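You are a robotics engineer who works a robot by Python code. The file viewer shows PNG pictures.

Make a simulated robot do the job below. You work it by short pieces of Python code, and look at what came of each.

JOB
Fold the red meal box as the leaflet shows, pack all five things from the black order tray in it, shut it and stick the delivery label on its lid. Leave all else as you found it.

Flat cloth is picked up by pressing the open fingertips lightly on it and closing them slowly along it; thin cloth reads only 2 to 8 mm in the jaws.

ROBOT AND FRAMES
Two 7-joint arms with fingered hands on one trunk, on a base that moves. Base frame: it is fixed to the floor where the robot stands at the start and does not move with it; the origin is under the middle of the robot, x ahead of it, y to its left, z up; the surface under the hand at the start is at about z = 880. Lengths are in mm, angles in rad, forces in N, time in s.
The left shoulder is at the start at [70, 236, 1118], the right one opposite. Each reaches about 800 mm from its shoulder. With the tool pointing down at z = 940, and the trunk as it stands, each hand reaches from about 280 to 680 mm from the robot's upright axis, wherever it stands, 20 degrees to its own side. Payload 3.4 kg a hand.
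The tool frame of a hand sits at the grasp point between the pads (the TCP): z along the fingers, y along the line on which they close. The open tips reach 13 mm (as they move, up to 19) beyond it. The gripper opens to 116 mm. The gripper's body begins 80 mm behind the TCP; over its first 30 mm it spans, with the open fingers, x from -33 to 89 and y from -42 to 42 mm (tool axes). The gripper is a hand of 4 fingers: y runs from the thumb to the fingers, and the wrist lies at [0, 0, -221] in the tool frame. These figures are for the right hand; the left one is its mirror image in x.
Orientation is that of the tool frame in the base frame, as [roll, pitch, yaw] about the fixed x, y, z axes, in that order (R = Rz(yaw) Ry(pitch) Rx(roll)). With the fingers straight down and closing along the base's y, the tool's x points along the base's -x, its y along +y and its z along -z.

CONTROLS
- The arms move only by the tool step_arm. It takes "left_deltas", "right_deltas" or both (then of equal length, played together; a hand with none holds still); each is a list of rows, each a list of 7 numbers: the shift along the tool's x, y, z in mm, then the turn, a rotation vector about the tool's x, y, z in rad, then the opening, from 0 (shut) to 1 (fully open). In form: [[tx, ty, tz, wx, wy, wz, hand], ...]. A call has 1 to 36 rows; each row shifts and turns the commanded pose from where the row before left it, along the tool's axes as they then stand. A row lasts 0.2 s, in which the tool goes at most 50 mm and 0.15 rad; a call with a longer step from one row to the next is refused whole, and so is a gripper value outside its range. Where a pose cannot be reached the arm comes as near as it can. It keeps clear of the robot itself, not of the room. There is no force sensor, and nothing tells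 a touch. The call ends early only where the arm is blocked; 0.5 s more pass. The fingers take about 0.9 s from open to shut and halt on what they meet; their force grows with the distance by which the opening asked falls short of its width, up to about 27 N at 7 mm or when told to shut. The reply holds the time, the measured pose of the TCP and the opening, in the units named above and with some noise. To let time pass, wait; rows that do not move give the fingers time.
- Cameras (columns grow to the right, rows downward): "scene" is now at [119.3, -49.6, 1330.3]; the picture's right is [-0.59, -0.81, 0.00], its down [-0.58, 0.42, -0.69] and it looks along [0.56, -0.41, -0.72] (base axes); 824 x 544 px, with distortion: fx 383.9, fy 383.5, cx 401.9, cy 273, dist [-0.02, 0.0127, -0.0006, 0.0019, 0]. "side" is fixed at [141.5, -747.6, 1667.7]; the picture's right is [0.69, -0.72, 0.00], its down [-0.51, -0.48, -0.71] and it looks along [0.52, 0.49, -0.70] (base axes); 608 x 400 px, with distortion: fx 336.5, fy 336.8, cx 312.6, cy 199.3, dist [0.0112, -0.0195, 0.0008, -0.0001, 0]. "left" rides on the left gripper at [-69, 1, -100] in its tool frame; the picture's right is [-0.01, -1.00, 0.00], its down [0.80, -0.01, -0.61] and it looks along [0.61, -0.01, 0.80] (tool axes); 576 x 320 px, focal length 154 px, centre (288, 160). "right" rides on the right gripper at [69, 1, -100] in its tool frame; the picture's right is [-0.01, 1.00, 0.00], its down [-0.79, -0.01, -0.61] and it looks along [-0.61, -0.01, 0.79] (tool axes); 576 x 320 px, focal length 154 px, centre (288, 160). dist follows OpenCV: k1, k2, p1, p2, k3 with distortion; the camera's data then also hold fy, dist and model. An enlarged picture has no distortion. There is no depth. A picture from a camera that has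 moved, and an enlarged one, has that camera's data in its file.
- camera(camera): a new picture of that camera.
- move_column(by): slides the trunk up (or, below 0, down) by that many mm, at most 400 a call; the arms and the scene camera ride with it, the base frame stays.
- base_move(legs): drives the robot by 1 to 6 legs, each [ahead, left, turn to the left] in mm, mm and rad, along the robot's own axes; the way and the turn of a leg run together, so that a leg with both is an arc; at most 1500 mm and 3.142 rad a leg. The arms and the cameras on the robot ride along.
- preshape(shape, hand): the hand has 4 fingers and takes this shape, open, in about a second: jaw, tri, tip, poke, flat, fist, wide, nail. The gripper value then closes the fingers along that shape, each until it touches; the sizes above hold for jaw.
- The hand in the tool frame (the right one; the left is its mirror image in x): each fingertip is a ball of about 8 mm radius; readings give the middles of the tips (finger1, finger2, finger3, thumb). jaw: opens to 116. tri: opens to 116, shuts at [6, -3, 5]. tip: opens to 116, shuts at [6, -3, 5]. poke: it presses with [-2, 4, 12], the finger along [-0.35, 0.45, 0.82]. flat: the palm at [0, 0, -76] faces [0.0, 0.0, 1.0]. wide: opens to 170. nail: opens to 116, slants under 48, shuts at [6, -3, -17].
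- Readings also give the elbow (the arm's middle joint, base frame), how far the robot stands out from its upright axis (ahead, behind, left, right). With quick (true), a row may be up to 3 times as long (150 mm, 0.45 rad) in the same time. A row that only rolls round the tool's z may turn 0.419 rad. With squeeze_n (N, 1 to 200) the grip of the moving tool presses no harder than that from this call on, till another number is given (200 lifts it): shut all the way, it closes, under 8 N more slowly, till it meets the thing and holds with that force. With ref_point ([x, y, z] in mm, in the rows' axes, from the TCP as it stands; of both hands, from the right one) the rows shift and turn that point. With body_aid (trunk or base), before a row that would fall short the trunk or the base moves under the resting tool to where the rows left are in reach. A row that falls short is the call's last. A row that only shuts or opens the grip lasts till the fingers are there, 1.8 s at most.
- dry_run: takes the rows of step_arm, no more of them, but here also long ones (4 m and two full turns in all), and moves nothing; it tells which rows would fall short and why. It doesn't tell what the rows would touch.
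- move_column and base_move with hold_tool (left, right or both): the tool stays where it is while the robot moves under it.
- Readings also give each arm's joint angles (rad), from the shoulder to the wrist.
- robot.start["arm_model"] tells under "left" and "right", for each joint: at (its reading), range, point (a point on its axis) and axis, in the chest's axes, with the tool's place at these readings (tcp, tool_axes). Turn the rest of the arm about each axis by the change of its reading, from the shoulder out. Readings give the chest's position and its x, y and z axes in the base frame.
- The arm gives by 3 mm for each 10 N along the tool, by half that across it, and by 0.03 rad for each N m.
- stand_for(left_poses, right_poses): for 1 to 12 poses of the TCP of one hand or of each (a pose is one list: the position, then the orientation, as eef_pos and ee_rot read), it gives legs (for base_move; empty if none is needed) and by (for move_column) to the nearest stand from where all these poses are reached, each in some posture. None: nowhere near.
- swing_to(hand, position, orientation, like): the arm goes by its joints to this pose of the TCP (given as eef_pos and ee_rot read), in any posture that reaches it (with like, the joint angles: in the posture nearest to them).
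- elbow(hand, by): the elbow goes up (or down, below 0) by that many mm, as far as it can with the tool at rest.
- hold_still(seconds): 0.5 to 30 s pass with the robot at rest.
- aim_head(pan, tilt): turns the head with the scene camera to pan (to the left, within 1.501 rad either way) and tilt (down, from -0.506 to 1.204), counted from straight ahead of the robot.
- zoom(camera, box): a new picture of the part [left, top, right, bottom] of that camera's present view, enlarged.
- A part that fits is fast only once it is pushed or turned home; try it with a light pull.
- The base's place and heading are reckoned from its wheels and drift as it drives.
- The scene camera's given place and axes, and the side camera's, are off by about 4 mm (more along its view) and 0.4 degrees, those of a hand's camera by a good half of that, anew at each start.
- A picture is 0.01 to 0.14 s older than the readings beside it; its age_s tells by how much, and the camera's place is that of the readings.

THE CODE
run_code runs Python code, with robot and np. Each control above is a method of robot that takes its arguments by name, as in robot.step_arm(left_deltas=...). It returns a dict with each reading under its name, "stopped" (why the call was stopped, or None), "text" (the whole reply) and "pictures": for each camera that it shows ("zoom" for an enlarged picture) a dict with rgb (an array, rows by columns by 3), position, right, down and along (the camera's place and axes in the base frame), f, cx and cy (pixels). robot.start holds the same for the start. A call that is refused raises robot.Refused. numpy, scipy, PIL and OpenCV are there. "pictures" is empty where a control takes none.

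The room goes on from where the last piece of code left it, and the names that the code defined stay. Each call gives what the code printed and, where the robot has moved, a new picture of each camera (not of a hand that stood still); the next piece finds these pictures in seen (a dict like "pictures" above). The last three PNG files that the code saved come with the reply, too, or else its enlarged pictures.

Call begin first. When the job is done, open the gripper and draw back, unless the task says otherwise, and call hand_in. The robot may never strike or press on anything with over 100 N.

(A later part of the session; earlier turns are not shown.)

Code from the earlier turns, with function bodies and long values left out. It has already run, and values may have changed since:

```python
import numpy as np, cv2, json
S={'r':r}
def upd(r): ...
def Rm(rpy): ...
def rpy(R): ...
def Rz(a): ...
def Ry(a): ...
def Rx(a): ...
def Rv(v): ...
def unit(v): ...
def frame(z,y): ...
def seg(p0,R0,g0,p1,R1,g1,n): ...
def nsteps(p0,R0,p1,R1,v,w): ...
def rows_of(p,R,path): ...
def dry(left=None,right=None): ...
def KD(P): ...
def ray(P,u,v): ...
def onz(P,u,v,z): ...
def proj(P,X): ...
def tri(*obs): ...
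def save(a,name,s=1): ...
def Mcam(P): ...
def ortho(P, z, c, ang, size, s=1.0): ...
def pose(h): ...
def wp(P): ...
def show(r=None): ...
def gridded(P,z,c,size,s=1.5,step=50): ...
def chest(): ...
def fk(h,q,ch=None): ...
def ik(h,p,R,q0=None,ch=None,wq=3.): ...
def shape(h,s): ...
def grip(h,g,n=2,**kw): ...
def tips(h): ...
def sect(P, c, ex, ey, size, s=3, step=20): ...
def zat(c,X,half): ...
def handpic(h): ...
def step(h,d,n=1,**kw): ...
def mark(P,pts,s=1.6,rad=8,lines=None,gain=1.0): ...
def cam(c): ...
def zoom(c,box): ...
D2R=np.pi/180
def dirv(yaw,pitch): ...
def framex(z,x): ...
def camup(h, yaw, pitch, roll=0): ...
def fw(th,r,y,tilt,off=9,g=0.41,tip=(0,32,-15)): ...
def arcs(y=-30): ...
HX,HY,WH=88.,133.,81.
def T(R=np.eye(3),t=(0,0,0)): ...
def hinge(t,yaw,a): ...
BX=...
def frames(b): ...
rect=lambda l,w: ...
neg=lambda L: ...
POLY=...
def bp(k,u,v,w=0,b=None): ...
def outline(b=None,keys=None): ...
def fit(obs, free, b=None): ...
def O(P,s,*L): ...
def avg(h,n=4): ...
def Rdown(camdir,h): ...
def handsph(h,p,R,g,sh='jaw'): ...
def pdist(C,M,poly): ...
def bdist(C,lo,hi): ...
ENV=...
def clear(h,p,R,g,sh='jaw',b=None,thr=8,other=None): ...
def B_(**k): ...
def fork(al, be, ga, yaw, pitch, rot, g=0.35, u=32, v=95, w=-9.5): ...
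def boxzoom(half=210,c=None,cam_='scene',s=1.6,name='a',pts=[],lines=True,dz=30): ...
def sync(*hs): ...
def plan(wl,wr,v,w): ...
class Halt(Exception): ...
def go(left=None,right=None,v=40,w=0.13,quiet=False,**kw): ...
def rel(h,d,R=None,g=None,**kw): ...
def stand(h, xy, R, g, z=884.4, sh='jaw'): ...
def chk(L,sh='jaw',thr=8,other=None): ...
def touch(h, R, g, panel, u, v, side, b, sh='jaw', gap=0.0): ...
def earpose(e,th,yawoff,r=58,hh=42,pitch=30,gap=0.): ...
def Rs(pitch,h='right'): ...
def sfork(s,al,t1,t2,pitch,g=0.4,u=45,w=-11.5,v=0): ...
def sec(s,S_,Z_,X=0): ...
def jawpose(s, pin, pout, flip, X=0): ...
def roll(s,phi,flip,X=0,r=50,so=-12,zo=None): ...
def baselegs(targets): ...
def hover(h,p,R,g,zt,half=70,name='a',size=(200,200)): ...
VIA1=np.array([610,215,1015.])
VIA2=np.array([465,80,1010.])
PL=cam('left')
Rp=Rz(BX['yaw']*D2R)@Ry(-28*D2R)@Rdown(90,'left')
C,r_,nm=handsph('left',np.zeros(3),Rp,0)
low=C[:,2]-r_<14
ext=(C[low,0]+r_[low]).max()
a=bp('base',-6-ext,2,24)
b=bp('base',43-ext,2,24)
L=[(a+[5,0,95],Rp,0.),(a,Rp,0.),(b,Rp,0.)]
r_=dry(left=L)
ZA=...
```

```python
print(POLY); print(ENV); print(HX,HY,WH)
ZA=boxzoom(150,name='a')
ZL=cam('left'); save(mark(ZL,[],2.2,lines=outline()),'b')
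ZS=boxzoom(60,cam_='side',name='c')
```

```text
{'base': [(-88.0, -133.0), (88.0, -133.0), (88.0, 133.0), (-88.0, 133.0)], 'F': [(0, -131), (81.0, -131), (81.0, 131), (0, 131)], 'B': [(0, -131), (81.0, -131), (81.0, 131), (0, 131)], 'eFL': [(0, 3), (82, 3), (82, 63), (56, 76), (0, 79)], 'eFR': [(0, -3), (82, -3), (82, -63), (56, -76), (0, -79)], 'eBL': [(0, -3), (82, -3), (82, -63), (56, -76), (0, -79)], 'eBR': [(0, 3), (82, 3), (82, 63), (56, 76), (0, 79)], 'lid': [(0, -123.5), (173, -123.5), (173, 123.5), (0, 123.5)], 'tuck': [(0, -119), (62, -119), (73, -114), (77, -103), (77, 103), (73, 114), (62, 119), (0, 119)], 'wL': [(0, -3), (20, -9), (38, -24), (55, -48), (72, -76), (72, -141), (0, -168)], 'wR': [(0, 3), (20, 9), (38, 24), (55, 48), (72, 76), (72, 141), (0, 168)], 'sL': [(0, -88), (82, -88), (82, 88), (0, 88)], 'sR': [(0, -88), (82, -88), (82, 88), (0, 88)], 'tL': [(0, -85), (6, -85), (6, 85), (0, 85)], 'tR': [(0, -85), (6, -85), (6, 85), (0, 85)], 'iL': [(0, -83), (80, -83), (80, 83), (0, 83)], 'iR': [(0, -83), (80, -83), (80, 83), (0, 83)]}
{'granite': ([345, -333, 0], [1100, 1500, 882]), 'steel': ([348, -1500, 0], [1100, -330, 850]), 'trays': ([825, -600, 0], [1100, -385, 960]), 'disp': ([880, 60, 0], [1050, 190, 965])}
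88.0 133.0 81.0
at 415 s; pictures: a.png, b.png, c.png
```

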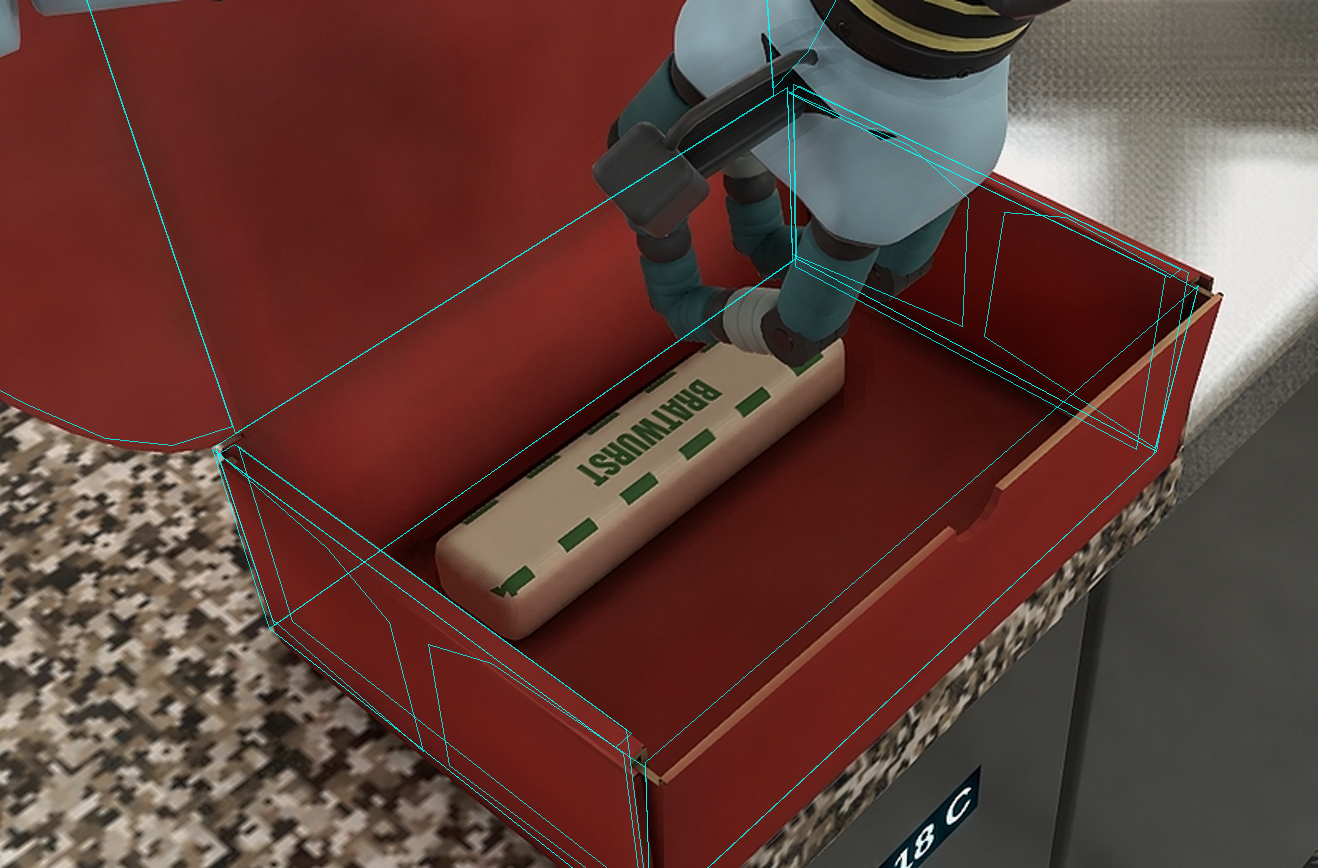

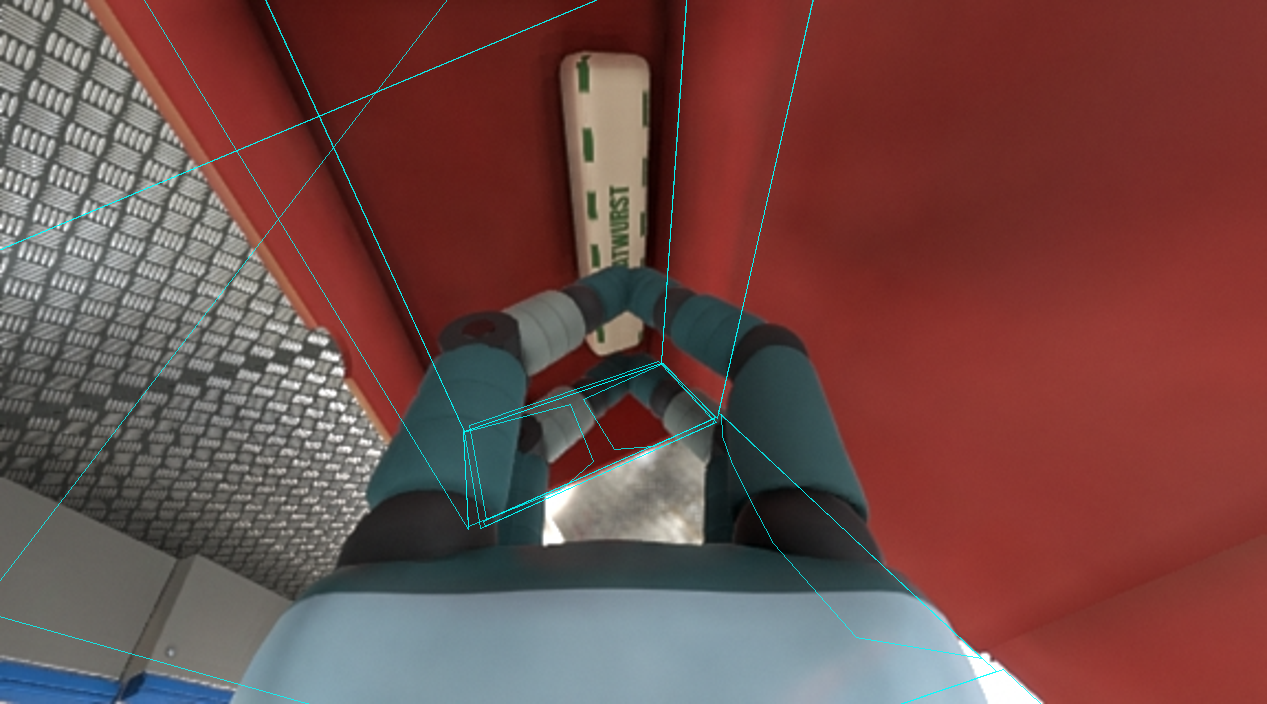

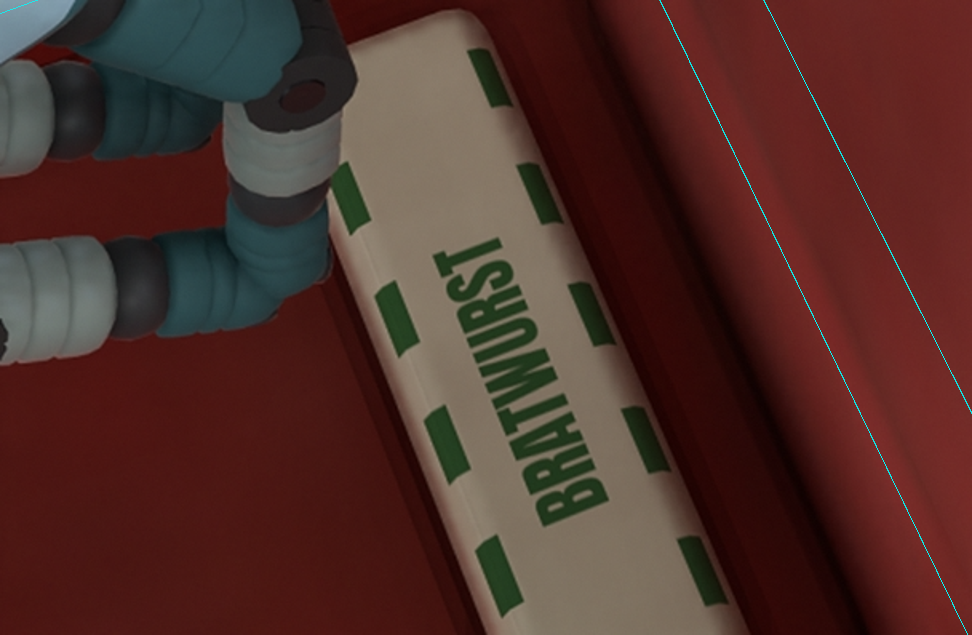

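```python
R1=Rdown(90,'left')
print(clear('left',np.array([425,-120,1050.]),R1,0.8,thr=30))
go(left=[((430,-150,1040),R1,0.0),((425,-120,1060),R1,1.0)])
ZA=boxzoom(160,name='a',lines=False)
ZL=cam('left'); save(mark(ZL,[],2.2,lines=outline()),'b')
ZS=boxzoom(170,cam_='side',name='c',lines=False)
```

```text
left at [ 422.2 -118.7 1061.5] err [-2.8  1.3  1.5] rot 0.004 w 115.9 q [ 1.81  0.64 -1.48  1.51 -1.39  1.82  2.02]
at 417 s; pictures: scene, left, side, a.png, b.png, c.png
```

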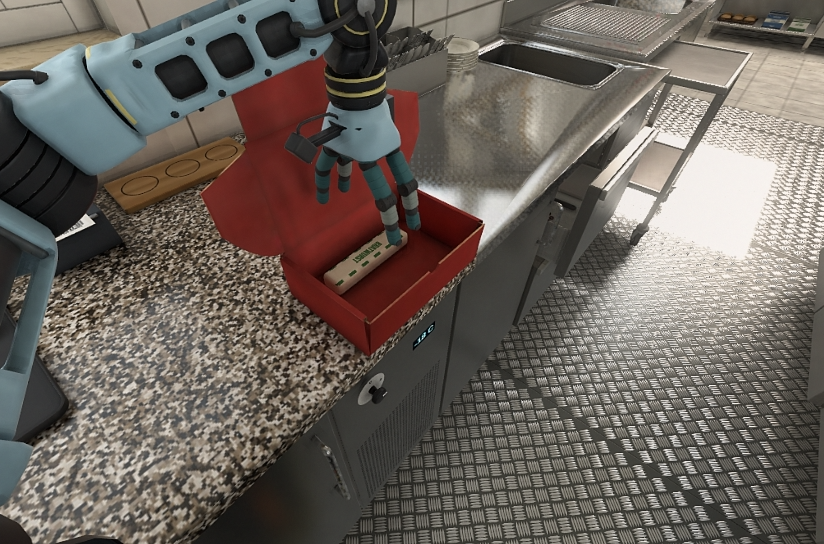

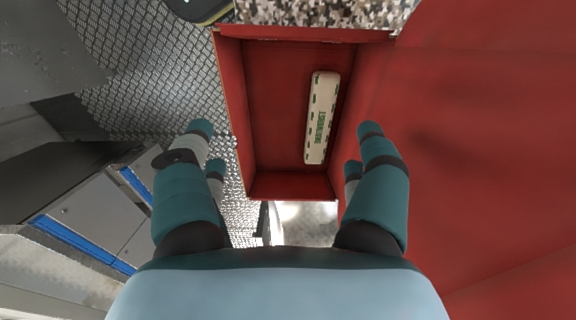

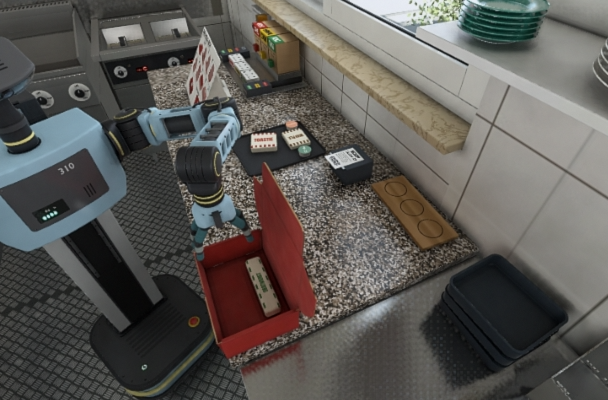

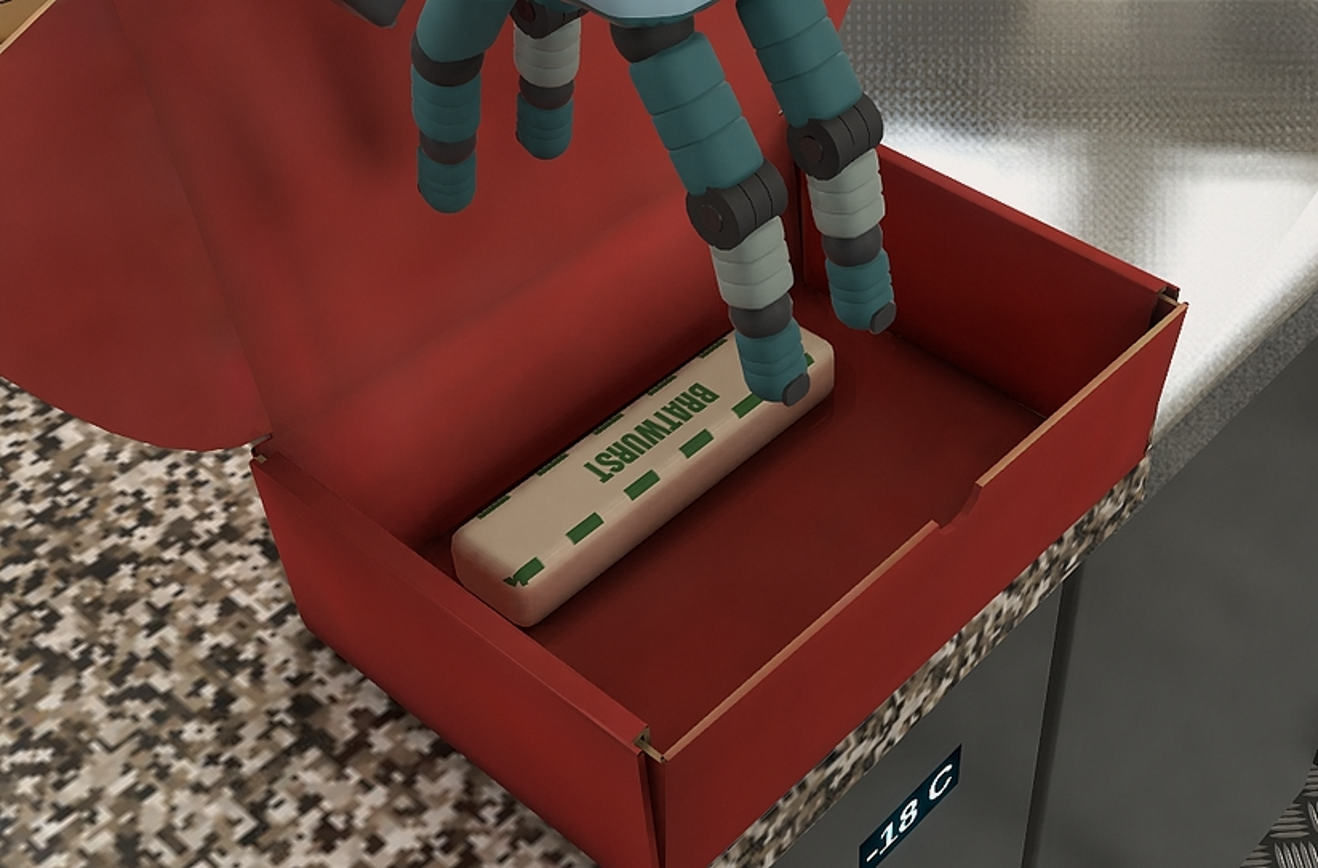

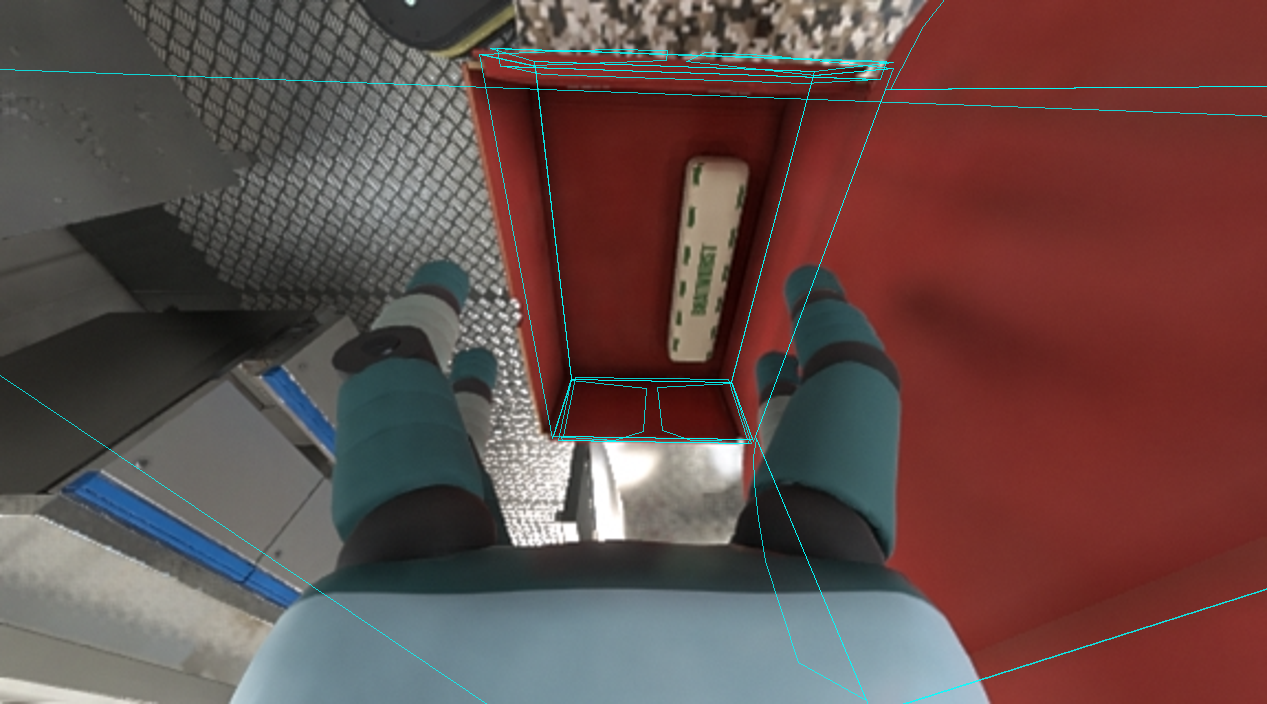

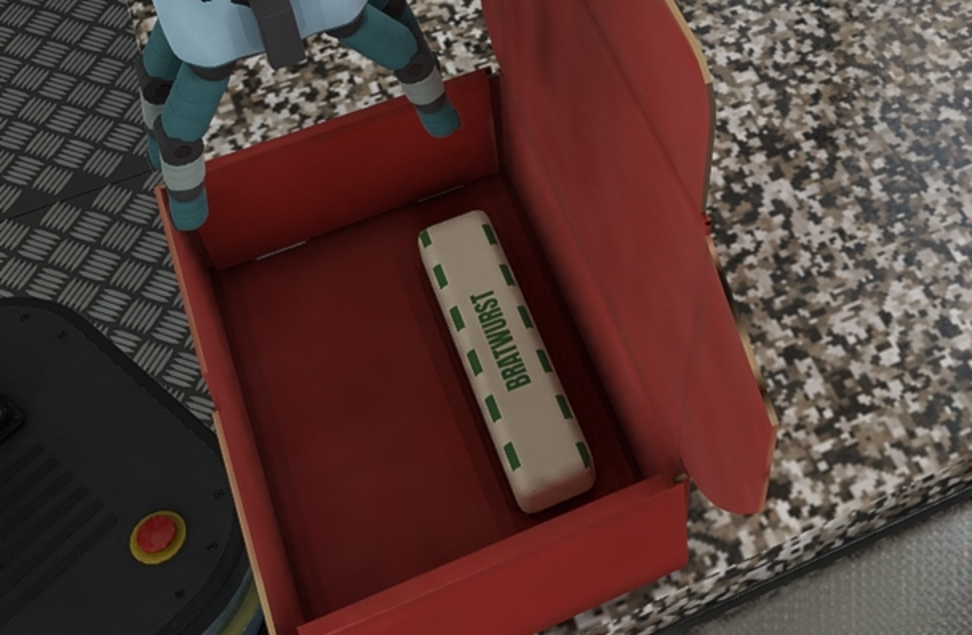

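```python
b1=dict(BX)
fit(O(ZA,1.6,(662,760,'F',81,-131),(1184,304,'F',81,131),(251,459,'sL',82,-88),(640,748,'sL',82,88),(1177,288,'sR',82,-88),(303,622,'sL',0,-88)),['x','y','yaw','F'],b1)
ZL2=zoom('left',[150,0,450,220]); save(mark(ZL2,[],2,lines=outline(b1,['base','F','B','sL','sR','tL','tR']),gain=1.4),'b')
save(mark(ZA,[],1.6,lines=outline(b1)),'a')
print(ZL2['rgb'].shape)
```

```text
{'x': 438.2, 'y': -169.9, 'yaw': -1.3, 'F': 85.3} res mm [ 0.2 -0.7 -0.1  0.7  0.7 -0.7  0.1 -0.5 -2.   1.7  1.1  0.9]
(320, 576, 3)
at 417 s; pictures: b.png, a.png
```

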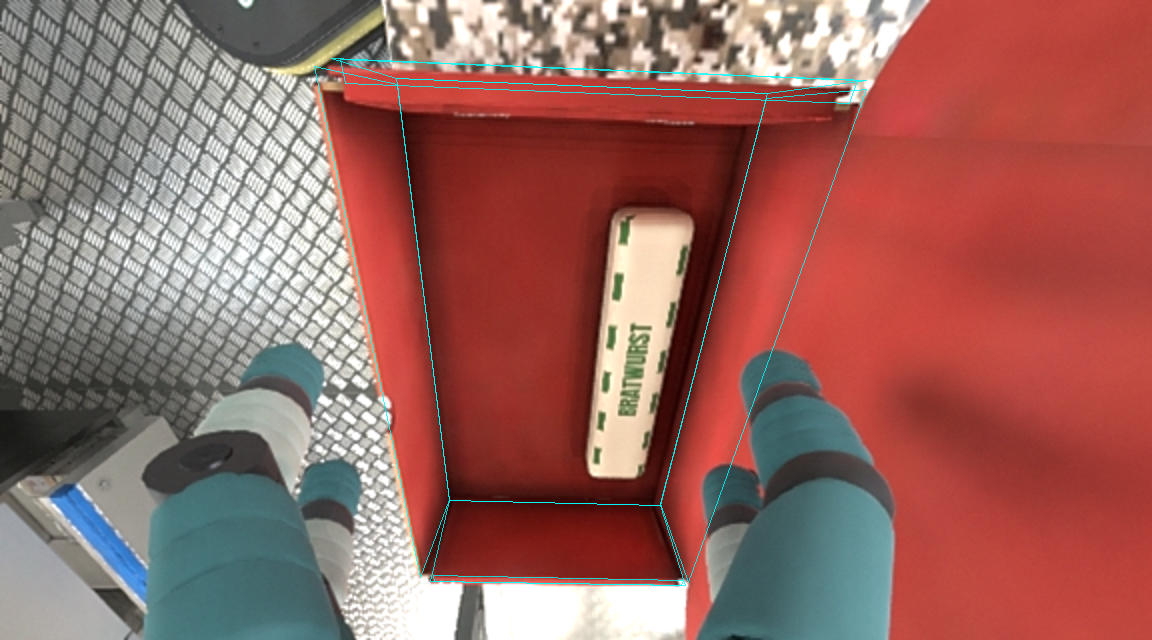

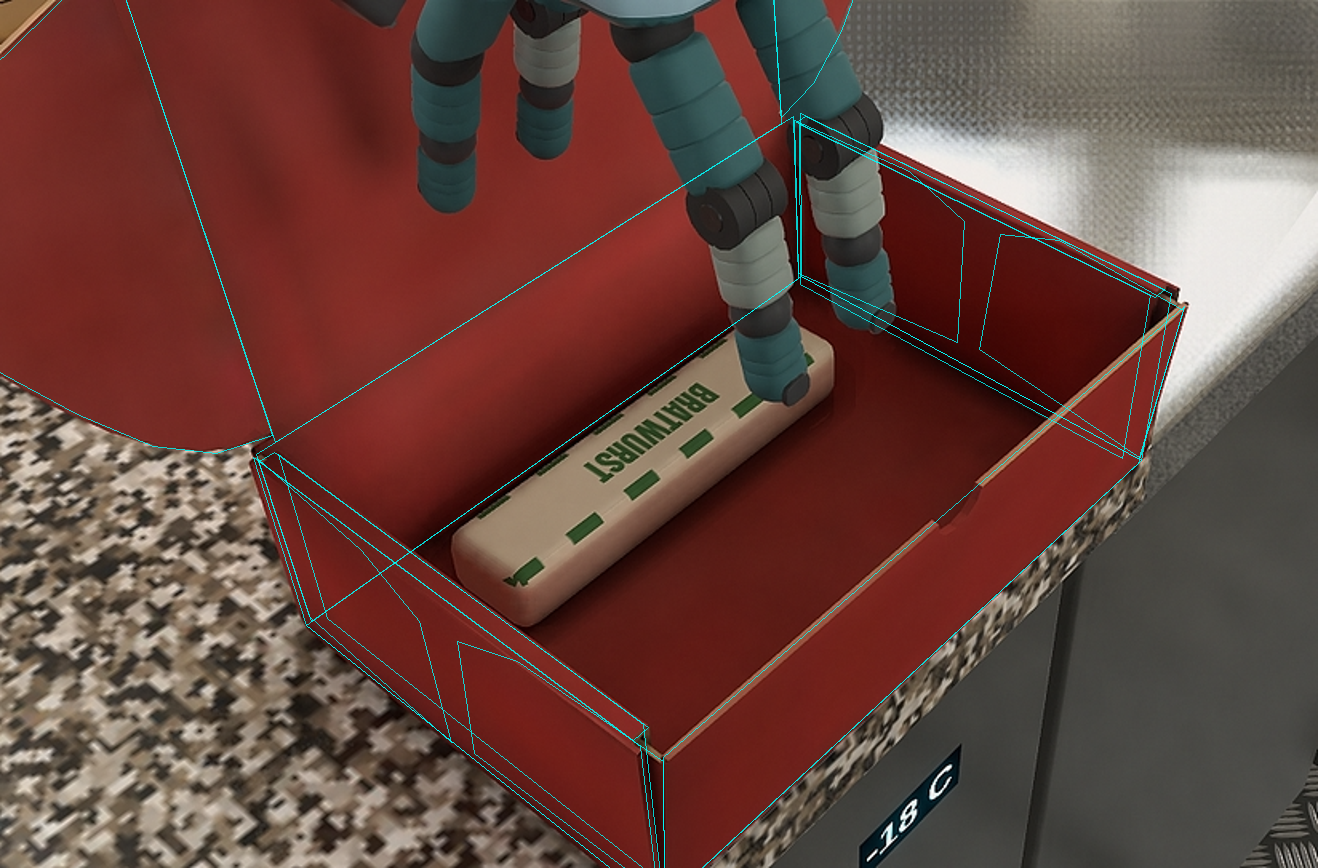

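```python
b2=dict(b1)
fit(O(ZL2,2,(321,86,'F',81,-131),(421,575,'F',81,131),(853,87,'sL',82,-88),(686,585,'sR',82,88),(431,581,'sR',82,-88)),['x','y','yaw','F'],b2)
BX.update(b2)
def tobox(X,b=None): return (np.linalg.inv(frames(b or BX)['base'])@np.r_[X,1])[:3]
for (u,v) in [(614,210),(694,214),(588,476),(641,478)]:
    print(tobox(onz(ZL2,(u+.5)/2-.5,(v+.5)/2-.5,915)).round(1))
save(mark(ZL2,[],2,lines=outline(BX,['base','F','B','sL','sR','tL','tR']),gain=1.4),'b')
save(gridded(ZL2,912,[BX['x'],BX['y']],(320,240),3,20),'a')
```

```text
{'x': 436.9, 'y': -172.6, 'yaw': -0.8, 'F': 87.1} res mm [-2.  -2.7  2.5  4.1  1.4  0.4 -1.4  1.6 -0.4  2. ]
[18.7 88.8 32. ]
[57.6 87.9 32. ]
[ 20.2 -75.4  32. ]
[ 57.8 -76.5  32. ]
at 417 s; pictures: b.png, a.png
```

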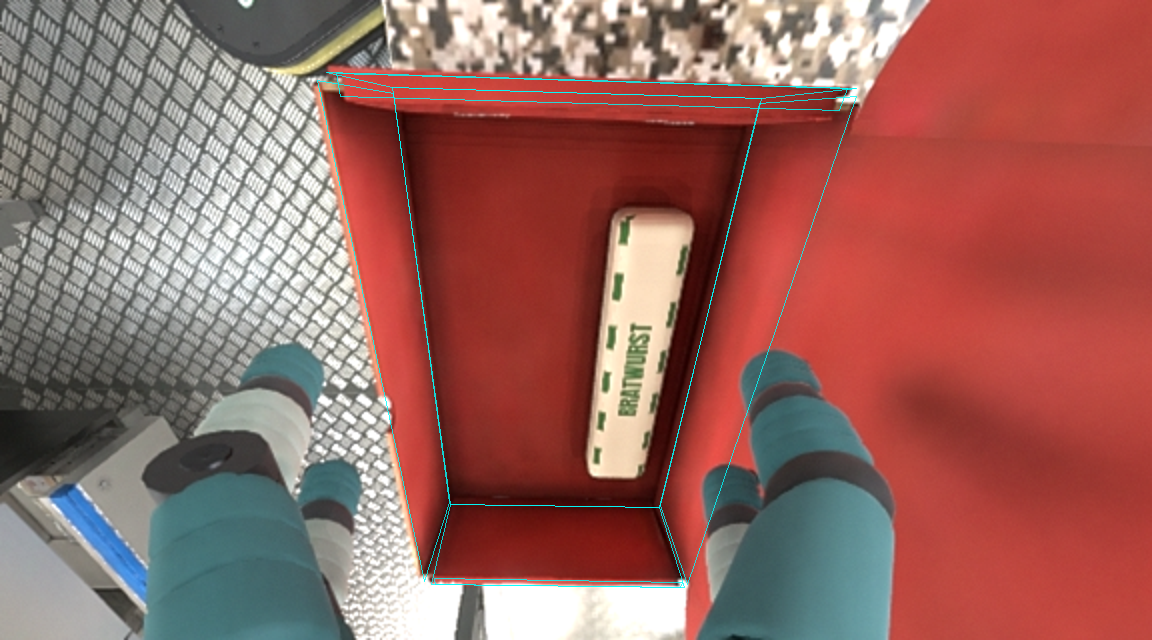

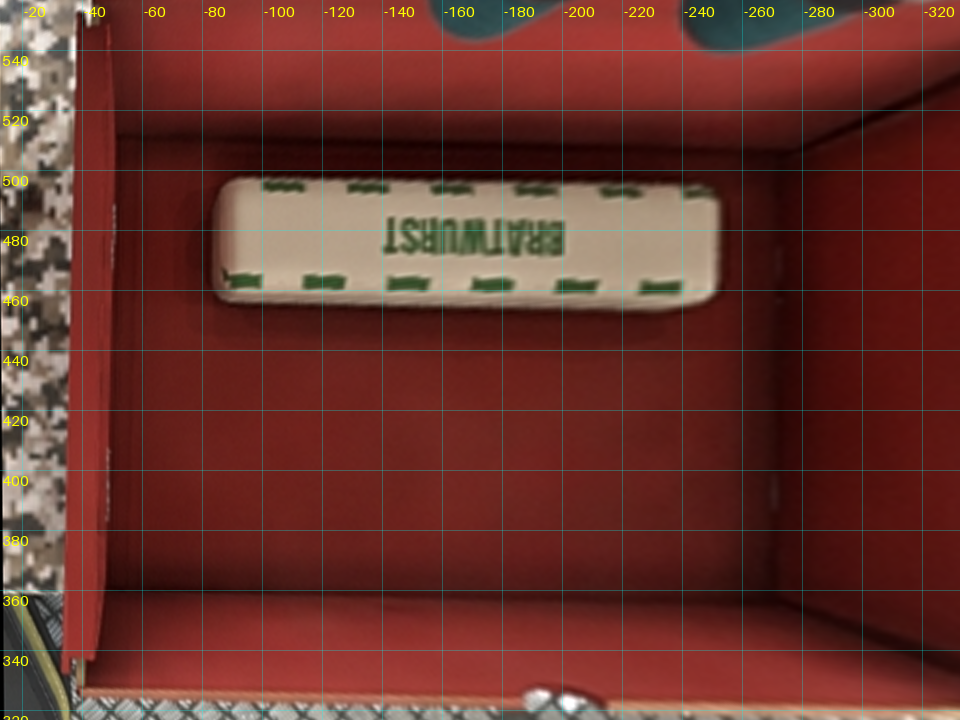

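```python
BX['F']=86.
for cd in [180,170,0]:
    Rq=Rdown(cd-0.8,'left')
    for X in (-15,12):
        p=bp('base',X,6,0); p[2]=906
        for q7 in (2.8,-2.7,0.4):
            q0=np.array(S['r']['left_joint angles']); q0[6]=q7
            q,e=ik('left',p,Rq,q0)
            if e<3: print(cd,X,q.round(2),round(e,1),clear('left',p,Rq,0.6,thr=15))
```

```text
180 -15 [ 1.56  0.51 -1.61  1.33 -1.57  1.52 -2.78] 0.0 base:tip++ 9, granite:tip++ 11
180 -15 [ 1.56  0.51 -1.61  1.33 -1.57  1.52 -2.78] 0.2 base:tip++ 9, granite:tip++ 11
180 12 [ 1.56  0.54 -1.61  1.28 -1.56  1.52 -2.86] 0.0 base:tip++ 9, granite:tip++ 11
180 12 [ 1.56  0.54 -1.61  1.28 -1.57  1.53 -2.86] 0.2 base:tip++ 9, granite:tip++ 11
170 -15 [ 1.56  0.51 -1.61  1.33 -1.57  1.52 -2.95] 0.0 base:tip++ 9, granite:tip++ 11
0 -15 [ 1.56  0.51 -1.61  1.34 -1.57  1.52  0.36] 0.1 base:tip++ 9, granite:tip++ 11
0 -15 [ 1.57  0.51 -1.62  1.33 -1.56  1.52  0.36] 0.2 base:tip++ 9, granite:tip++ 11
0 -15 [ 1.56  0.51 -1.61  1.33 -1.57  1.52  0.36] 0.0 base:tip++ 9, granite:tip++ 11
0 12 [ 1.56  0.54 -1.61  1.28 -1.57  1.52  0.29] 0.1 base:tip++ 9, lid:cam -12, granite:tip++ 11
0 12 [ 1.57  0.54 -1.62  1.28 -1.56  1.52  0.28] 0.1 base:tip++ 9, lid:cam -12, granite:tip++ 11
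0 12 [ 1.56  0.54 -1.61  1.28 -1.56  1.52  0.29] 0.0 base:tip++ 9, lid:cam -12, granite:tip++ 11
at 417 s; pictures: none, as the robot has not moved
```

```python
ph=bp('base',-22,6,0); ph[2]=1030
for cd in range(90,-181,-30): print(cd,clear('left',ph,Rdown(cd,'left'),0.5,thr=25))
Rq=Rdown(-180.8,'left')
go(left=(ph,Rdown(90,'left'),0.5))
go(left=[(ph,Rdown(cd,'left'),0.5) for cd in (0,-90)]+[(ph,Rq,0.6)],w=0.3)
p=bp('base',-22,6,0); p[2]=975
Z=hover('left',p,Rq,0.6,912,size=(300,220))
```

```text
90 
60 
30 
0 
-30 
-60 
-90 
-120 
-150 
-180 
left at [ 413.7 -165.3 1030.1] err [-1.2  1.   0.1] rot 0.004 w 62.3 q [ 1.76  0.48 -1.52  1.3  -1.45  1.76  1.96]
left at [ 411.6 -165.6 1031.1] err [-3.3  0.7  1.1] rot 0.006 w 68.0 q [ 1.68  0.48 -1.4   1.31 -1.53  1.8  -2.76]
left at [ 411.1 -165.1  976.1] err [-3.8  1.2  1.1] rot 0.005 w 68.0 q [ 1.59  0.51 -1.44  1.36 -1.58  1.71 -2.75]
at 423 s; pictures: scene, left, side, a.png
```

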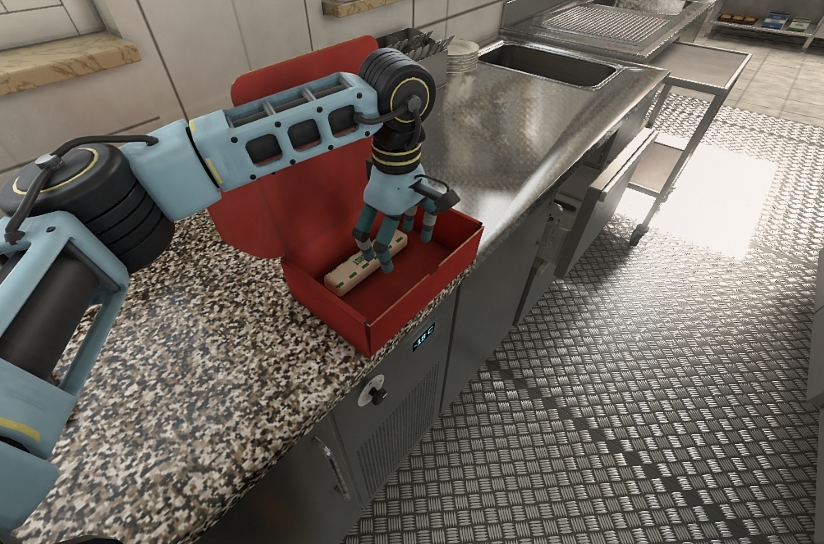

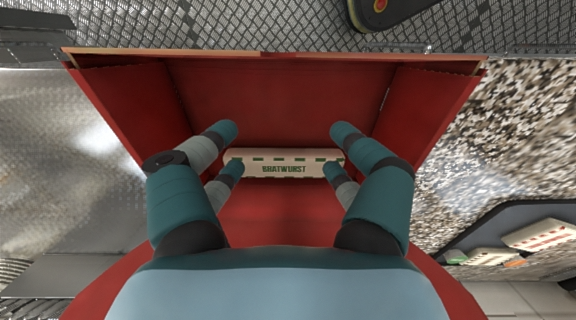

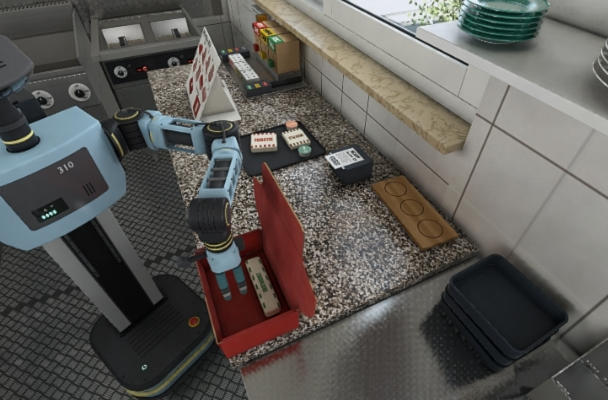

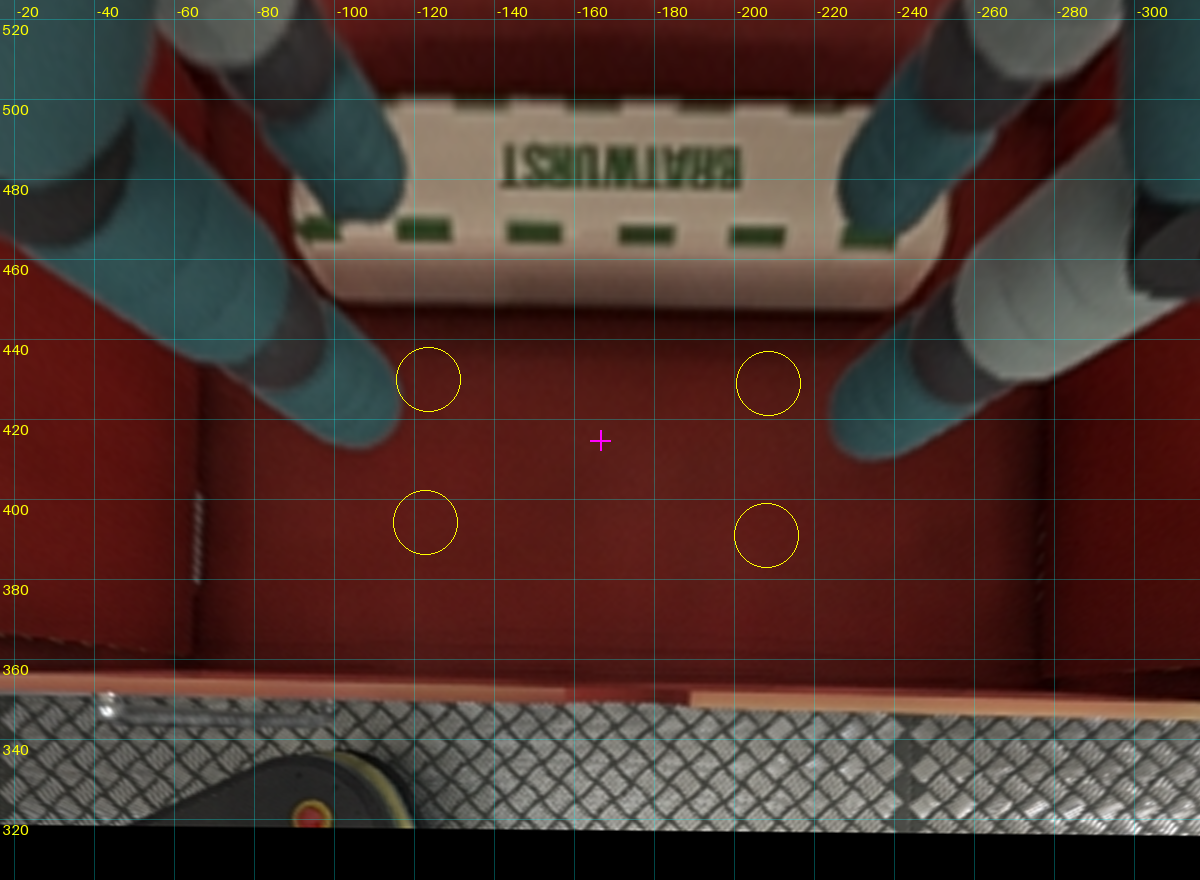

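```python
Rq2=Rdown(-181.2,'left')
go(left=((418,-169,904),Rq2,0.6),v=25)
go(left=((451,-170,904),Rq2,0.6),v=6)
go(left=[((435,-170,906),Rq2,0.6),((425,-170,1010),Rq2,0.6)],v=30)
Z=cam('left'); save(gridded(Z,914,[BX['x'],BX['y']],(320,240),3,20),'a')
ZA=boxzoom(160,name='b')
```

```text
left at [ 415.5 -166.5  904.3] err [-2.5  2.5  0.3] rot 0.004 w 68.0 q [ 1.48  0.51 -1.5   1.36 -1.66  1.58 -2.76]
left at [ 447.6 -170.5  904.2] err [-3.4 -0.5  0.2] rot 0.006 w 68.1 q [ 1.48  0.54 -1.5   1.29 -1.66  1.57 -2.87]
left at [ 421.5 -168.4 1010.6] err [-3.5  1.6  0.6] rot 0.006 w 68.1 q [ 1.64  0.49 -1.41  1.3  -1.56  1.77 -2.8 ]
at 427 s; pictures: scene, left, side, a.png, b.png
```

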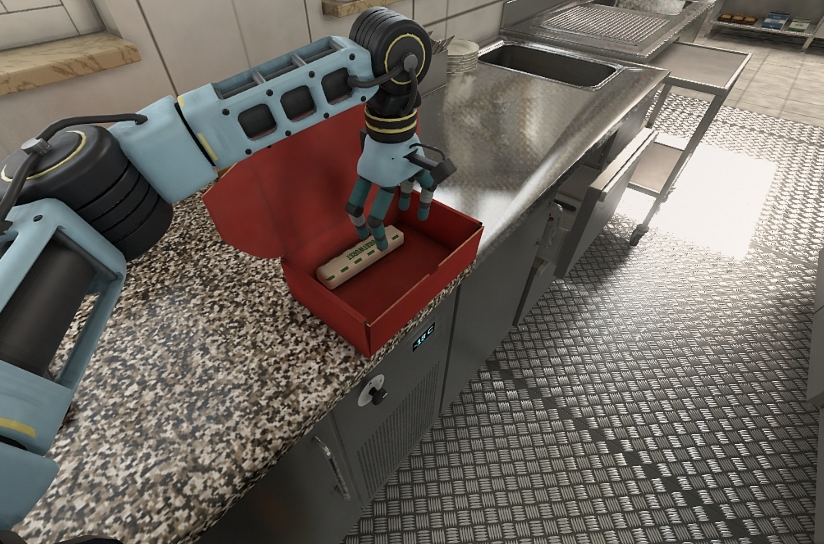

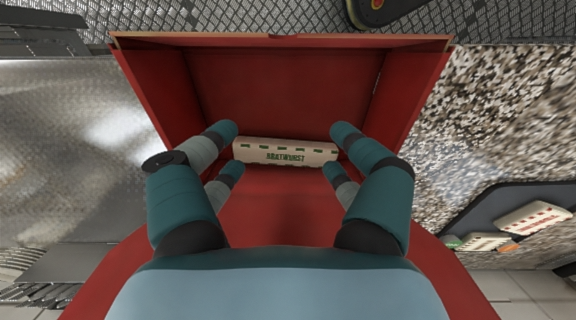

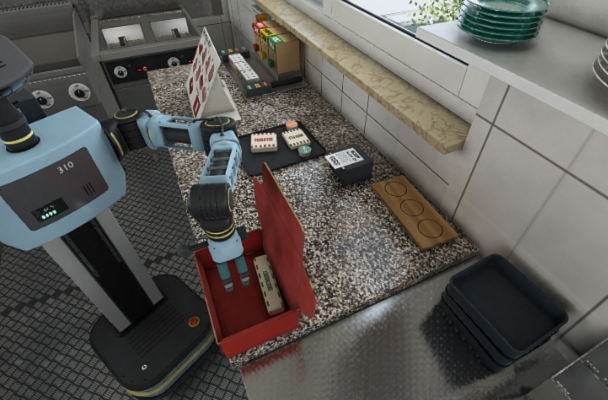

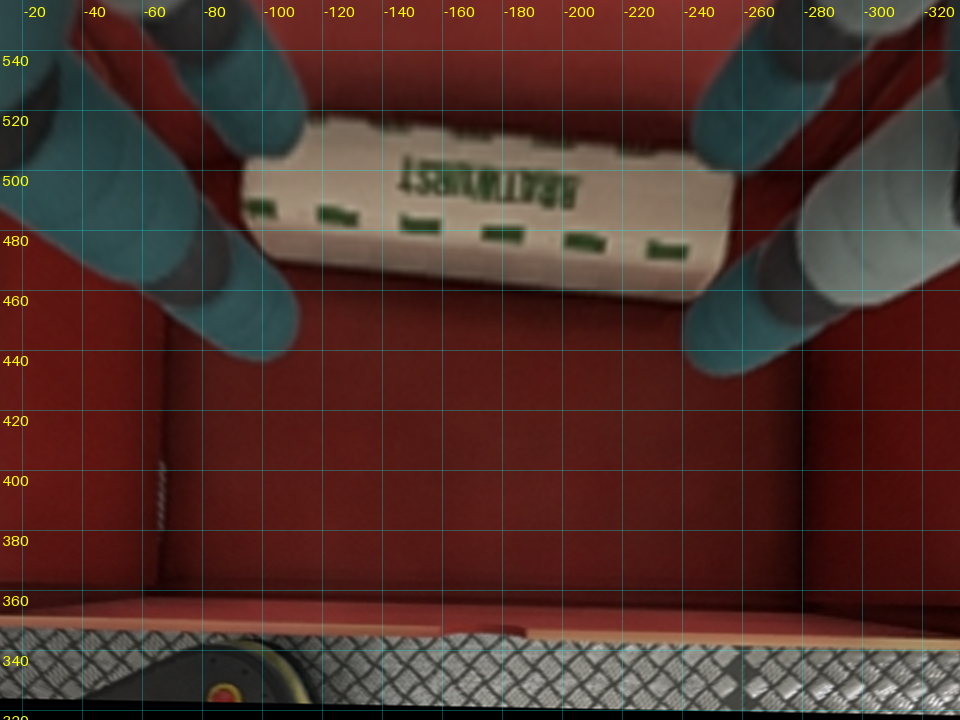

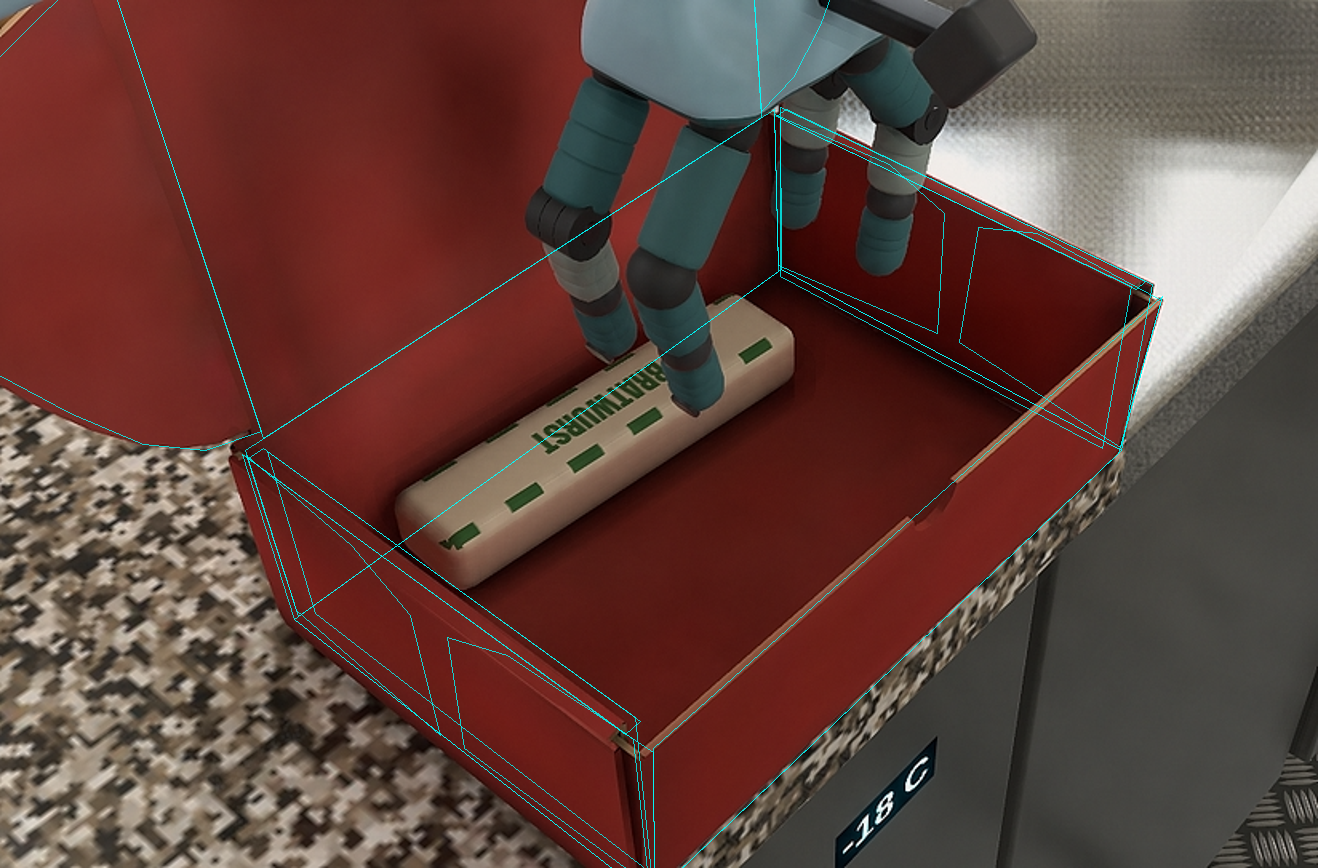

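```python
print(VIA1,VIA2)
ph=np.array([412,-150,1020.])
go(left=[(ph,Rq2,0.5),(ph,Rdown(-90,'left'),0.5),(ph,Rdown(0,'left'),0.5)],w=0.3)
R0=Rdown(0,'left')
for p in [(420,-60,1015),(430,60,1012),(520,150,1012),(610,215,1015)]: print(p,clear('left',np.array(p,float),R0,1,thr=25))
go(left=[((430,70,1012),R0,0.8),((610,215,1015),R0,1.0),((700,420,1000),Rdown(-19.6,'left'),1.0)],v=45)
Rt=Rdown(-19.6,'left')
Z=hover('left',np.array([709,436,965.]),Rt,1.0,911,size=(220,220))
```

```text
[ 610.  215. 1015.] [ 465.   80. 1010.]
left at [ 409.6 -147.9 1021.3] err [-2.4  2.1  1.3] rot 0.008 w 58.0 q [ 1.73  0.54 -1.48  1.42 -1.47  1.76  0.44]
(420, -60, 1015) lid:cam 24, wL:cam 25
(430, 60, 1012) 
(520, 150, 1012) 
(610, 215, 1015) 
left at [ 698.4  420.  1001.4] err [-1.6 -0.   1.4] rot 0.005 w 115.9 q [ 1.47  2.32 -1.33  1.71 -1.48  1.73 -1.38]
left at [707.5 435.  966.6] err [-1.5 -1.   1.6] rot 0.005 w 115.9 q [ 1.48  2.33 -1.44  1.68 -1.5   1.63 -1.44]
at 436 s; pictures: scene, left, side, a.png
```

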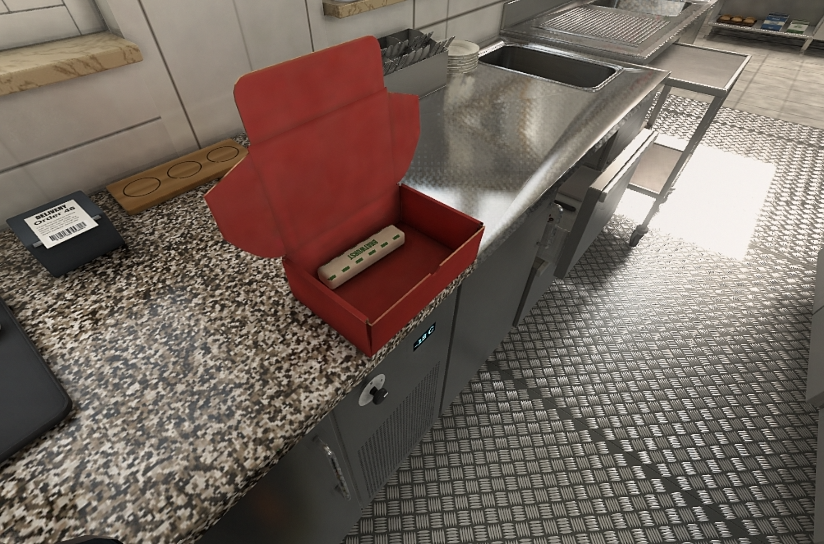

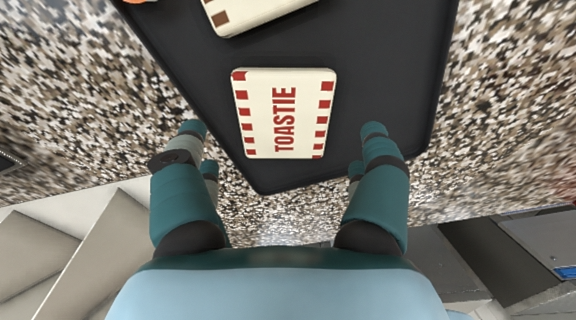

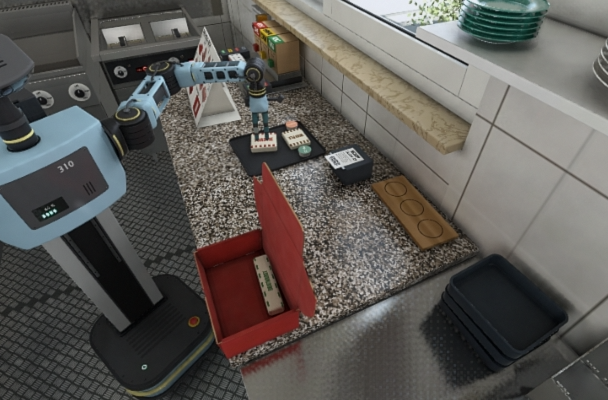

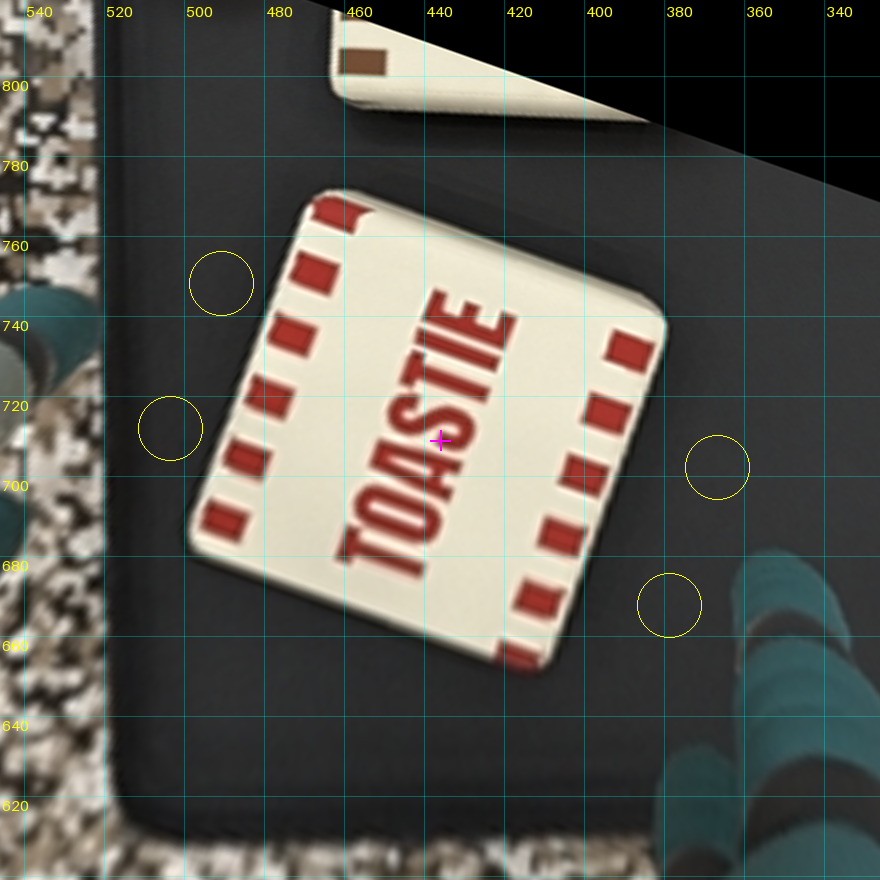

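```python
go(left=((712,440,935),Rt,0.96),v=25)
Z=cam('left'); save(Z,'b',2)
go(left=((712,440,904),Rt,0.96),v=12)
r=grip('left',0.0,2,squeeze_n=12); print(r['left_width']); print(tips('left').round(1))
go(left=((712,440,925),Rt,0.0),v=8)
go(left=((705,425,1010),Rt,0.0),v=30)
Z=cam('left'); save(Z,'a',2)
```

```text
left at [710.4 439.7 935.1] err [-1.6 -0.3  0.1] rot 0.005 w 111.6 q [ 1.49  2.33 -1.52  1.66 -1.51  1.56 -1.46]
left at [711.5 439.4 906.6] err [-0.5 -0.6  2.6] rot 0.005 w 112.0 q [ 1.49  2.32 -1.61  1.66 -1.52  1.47 -1.46]
97.8
[[748.4 484.6 901.7]
 [712.7 498.7 901.4]
 [674.4 392.5 901.9]
 [709.6 380.3 901.3]]
left at [712.4 439.5 926.9] err [ 0.4 -0.5  1.9] rot 0.005 w 96.6 q [ 1.47  2.32 -1.54  1.66 -1.51  1.52 -1.46]
left at [ 704.   425.1 1010.9] err [-1.   0.1  0.9] rot 0.005 w 96.6 q [ 1.42  2.31 -1.26  1.66 -1.44  1.75 -1.41]
at 442 s; pictures: scene, left, side, b.png, a.png
```

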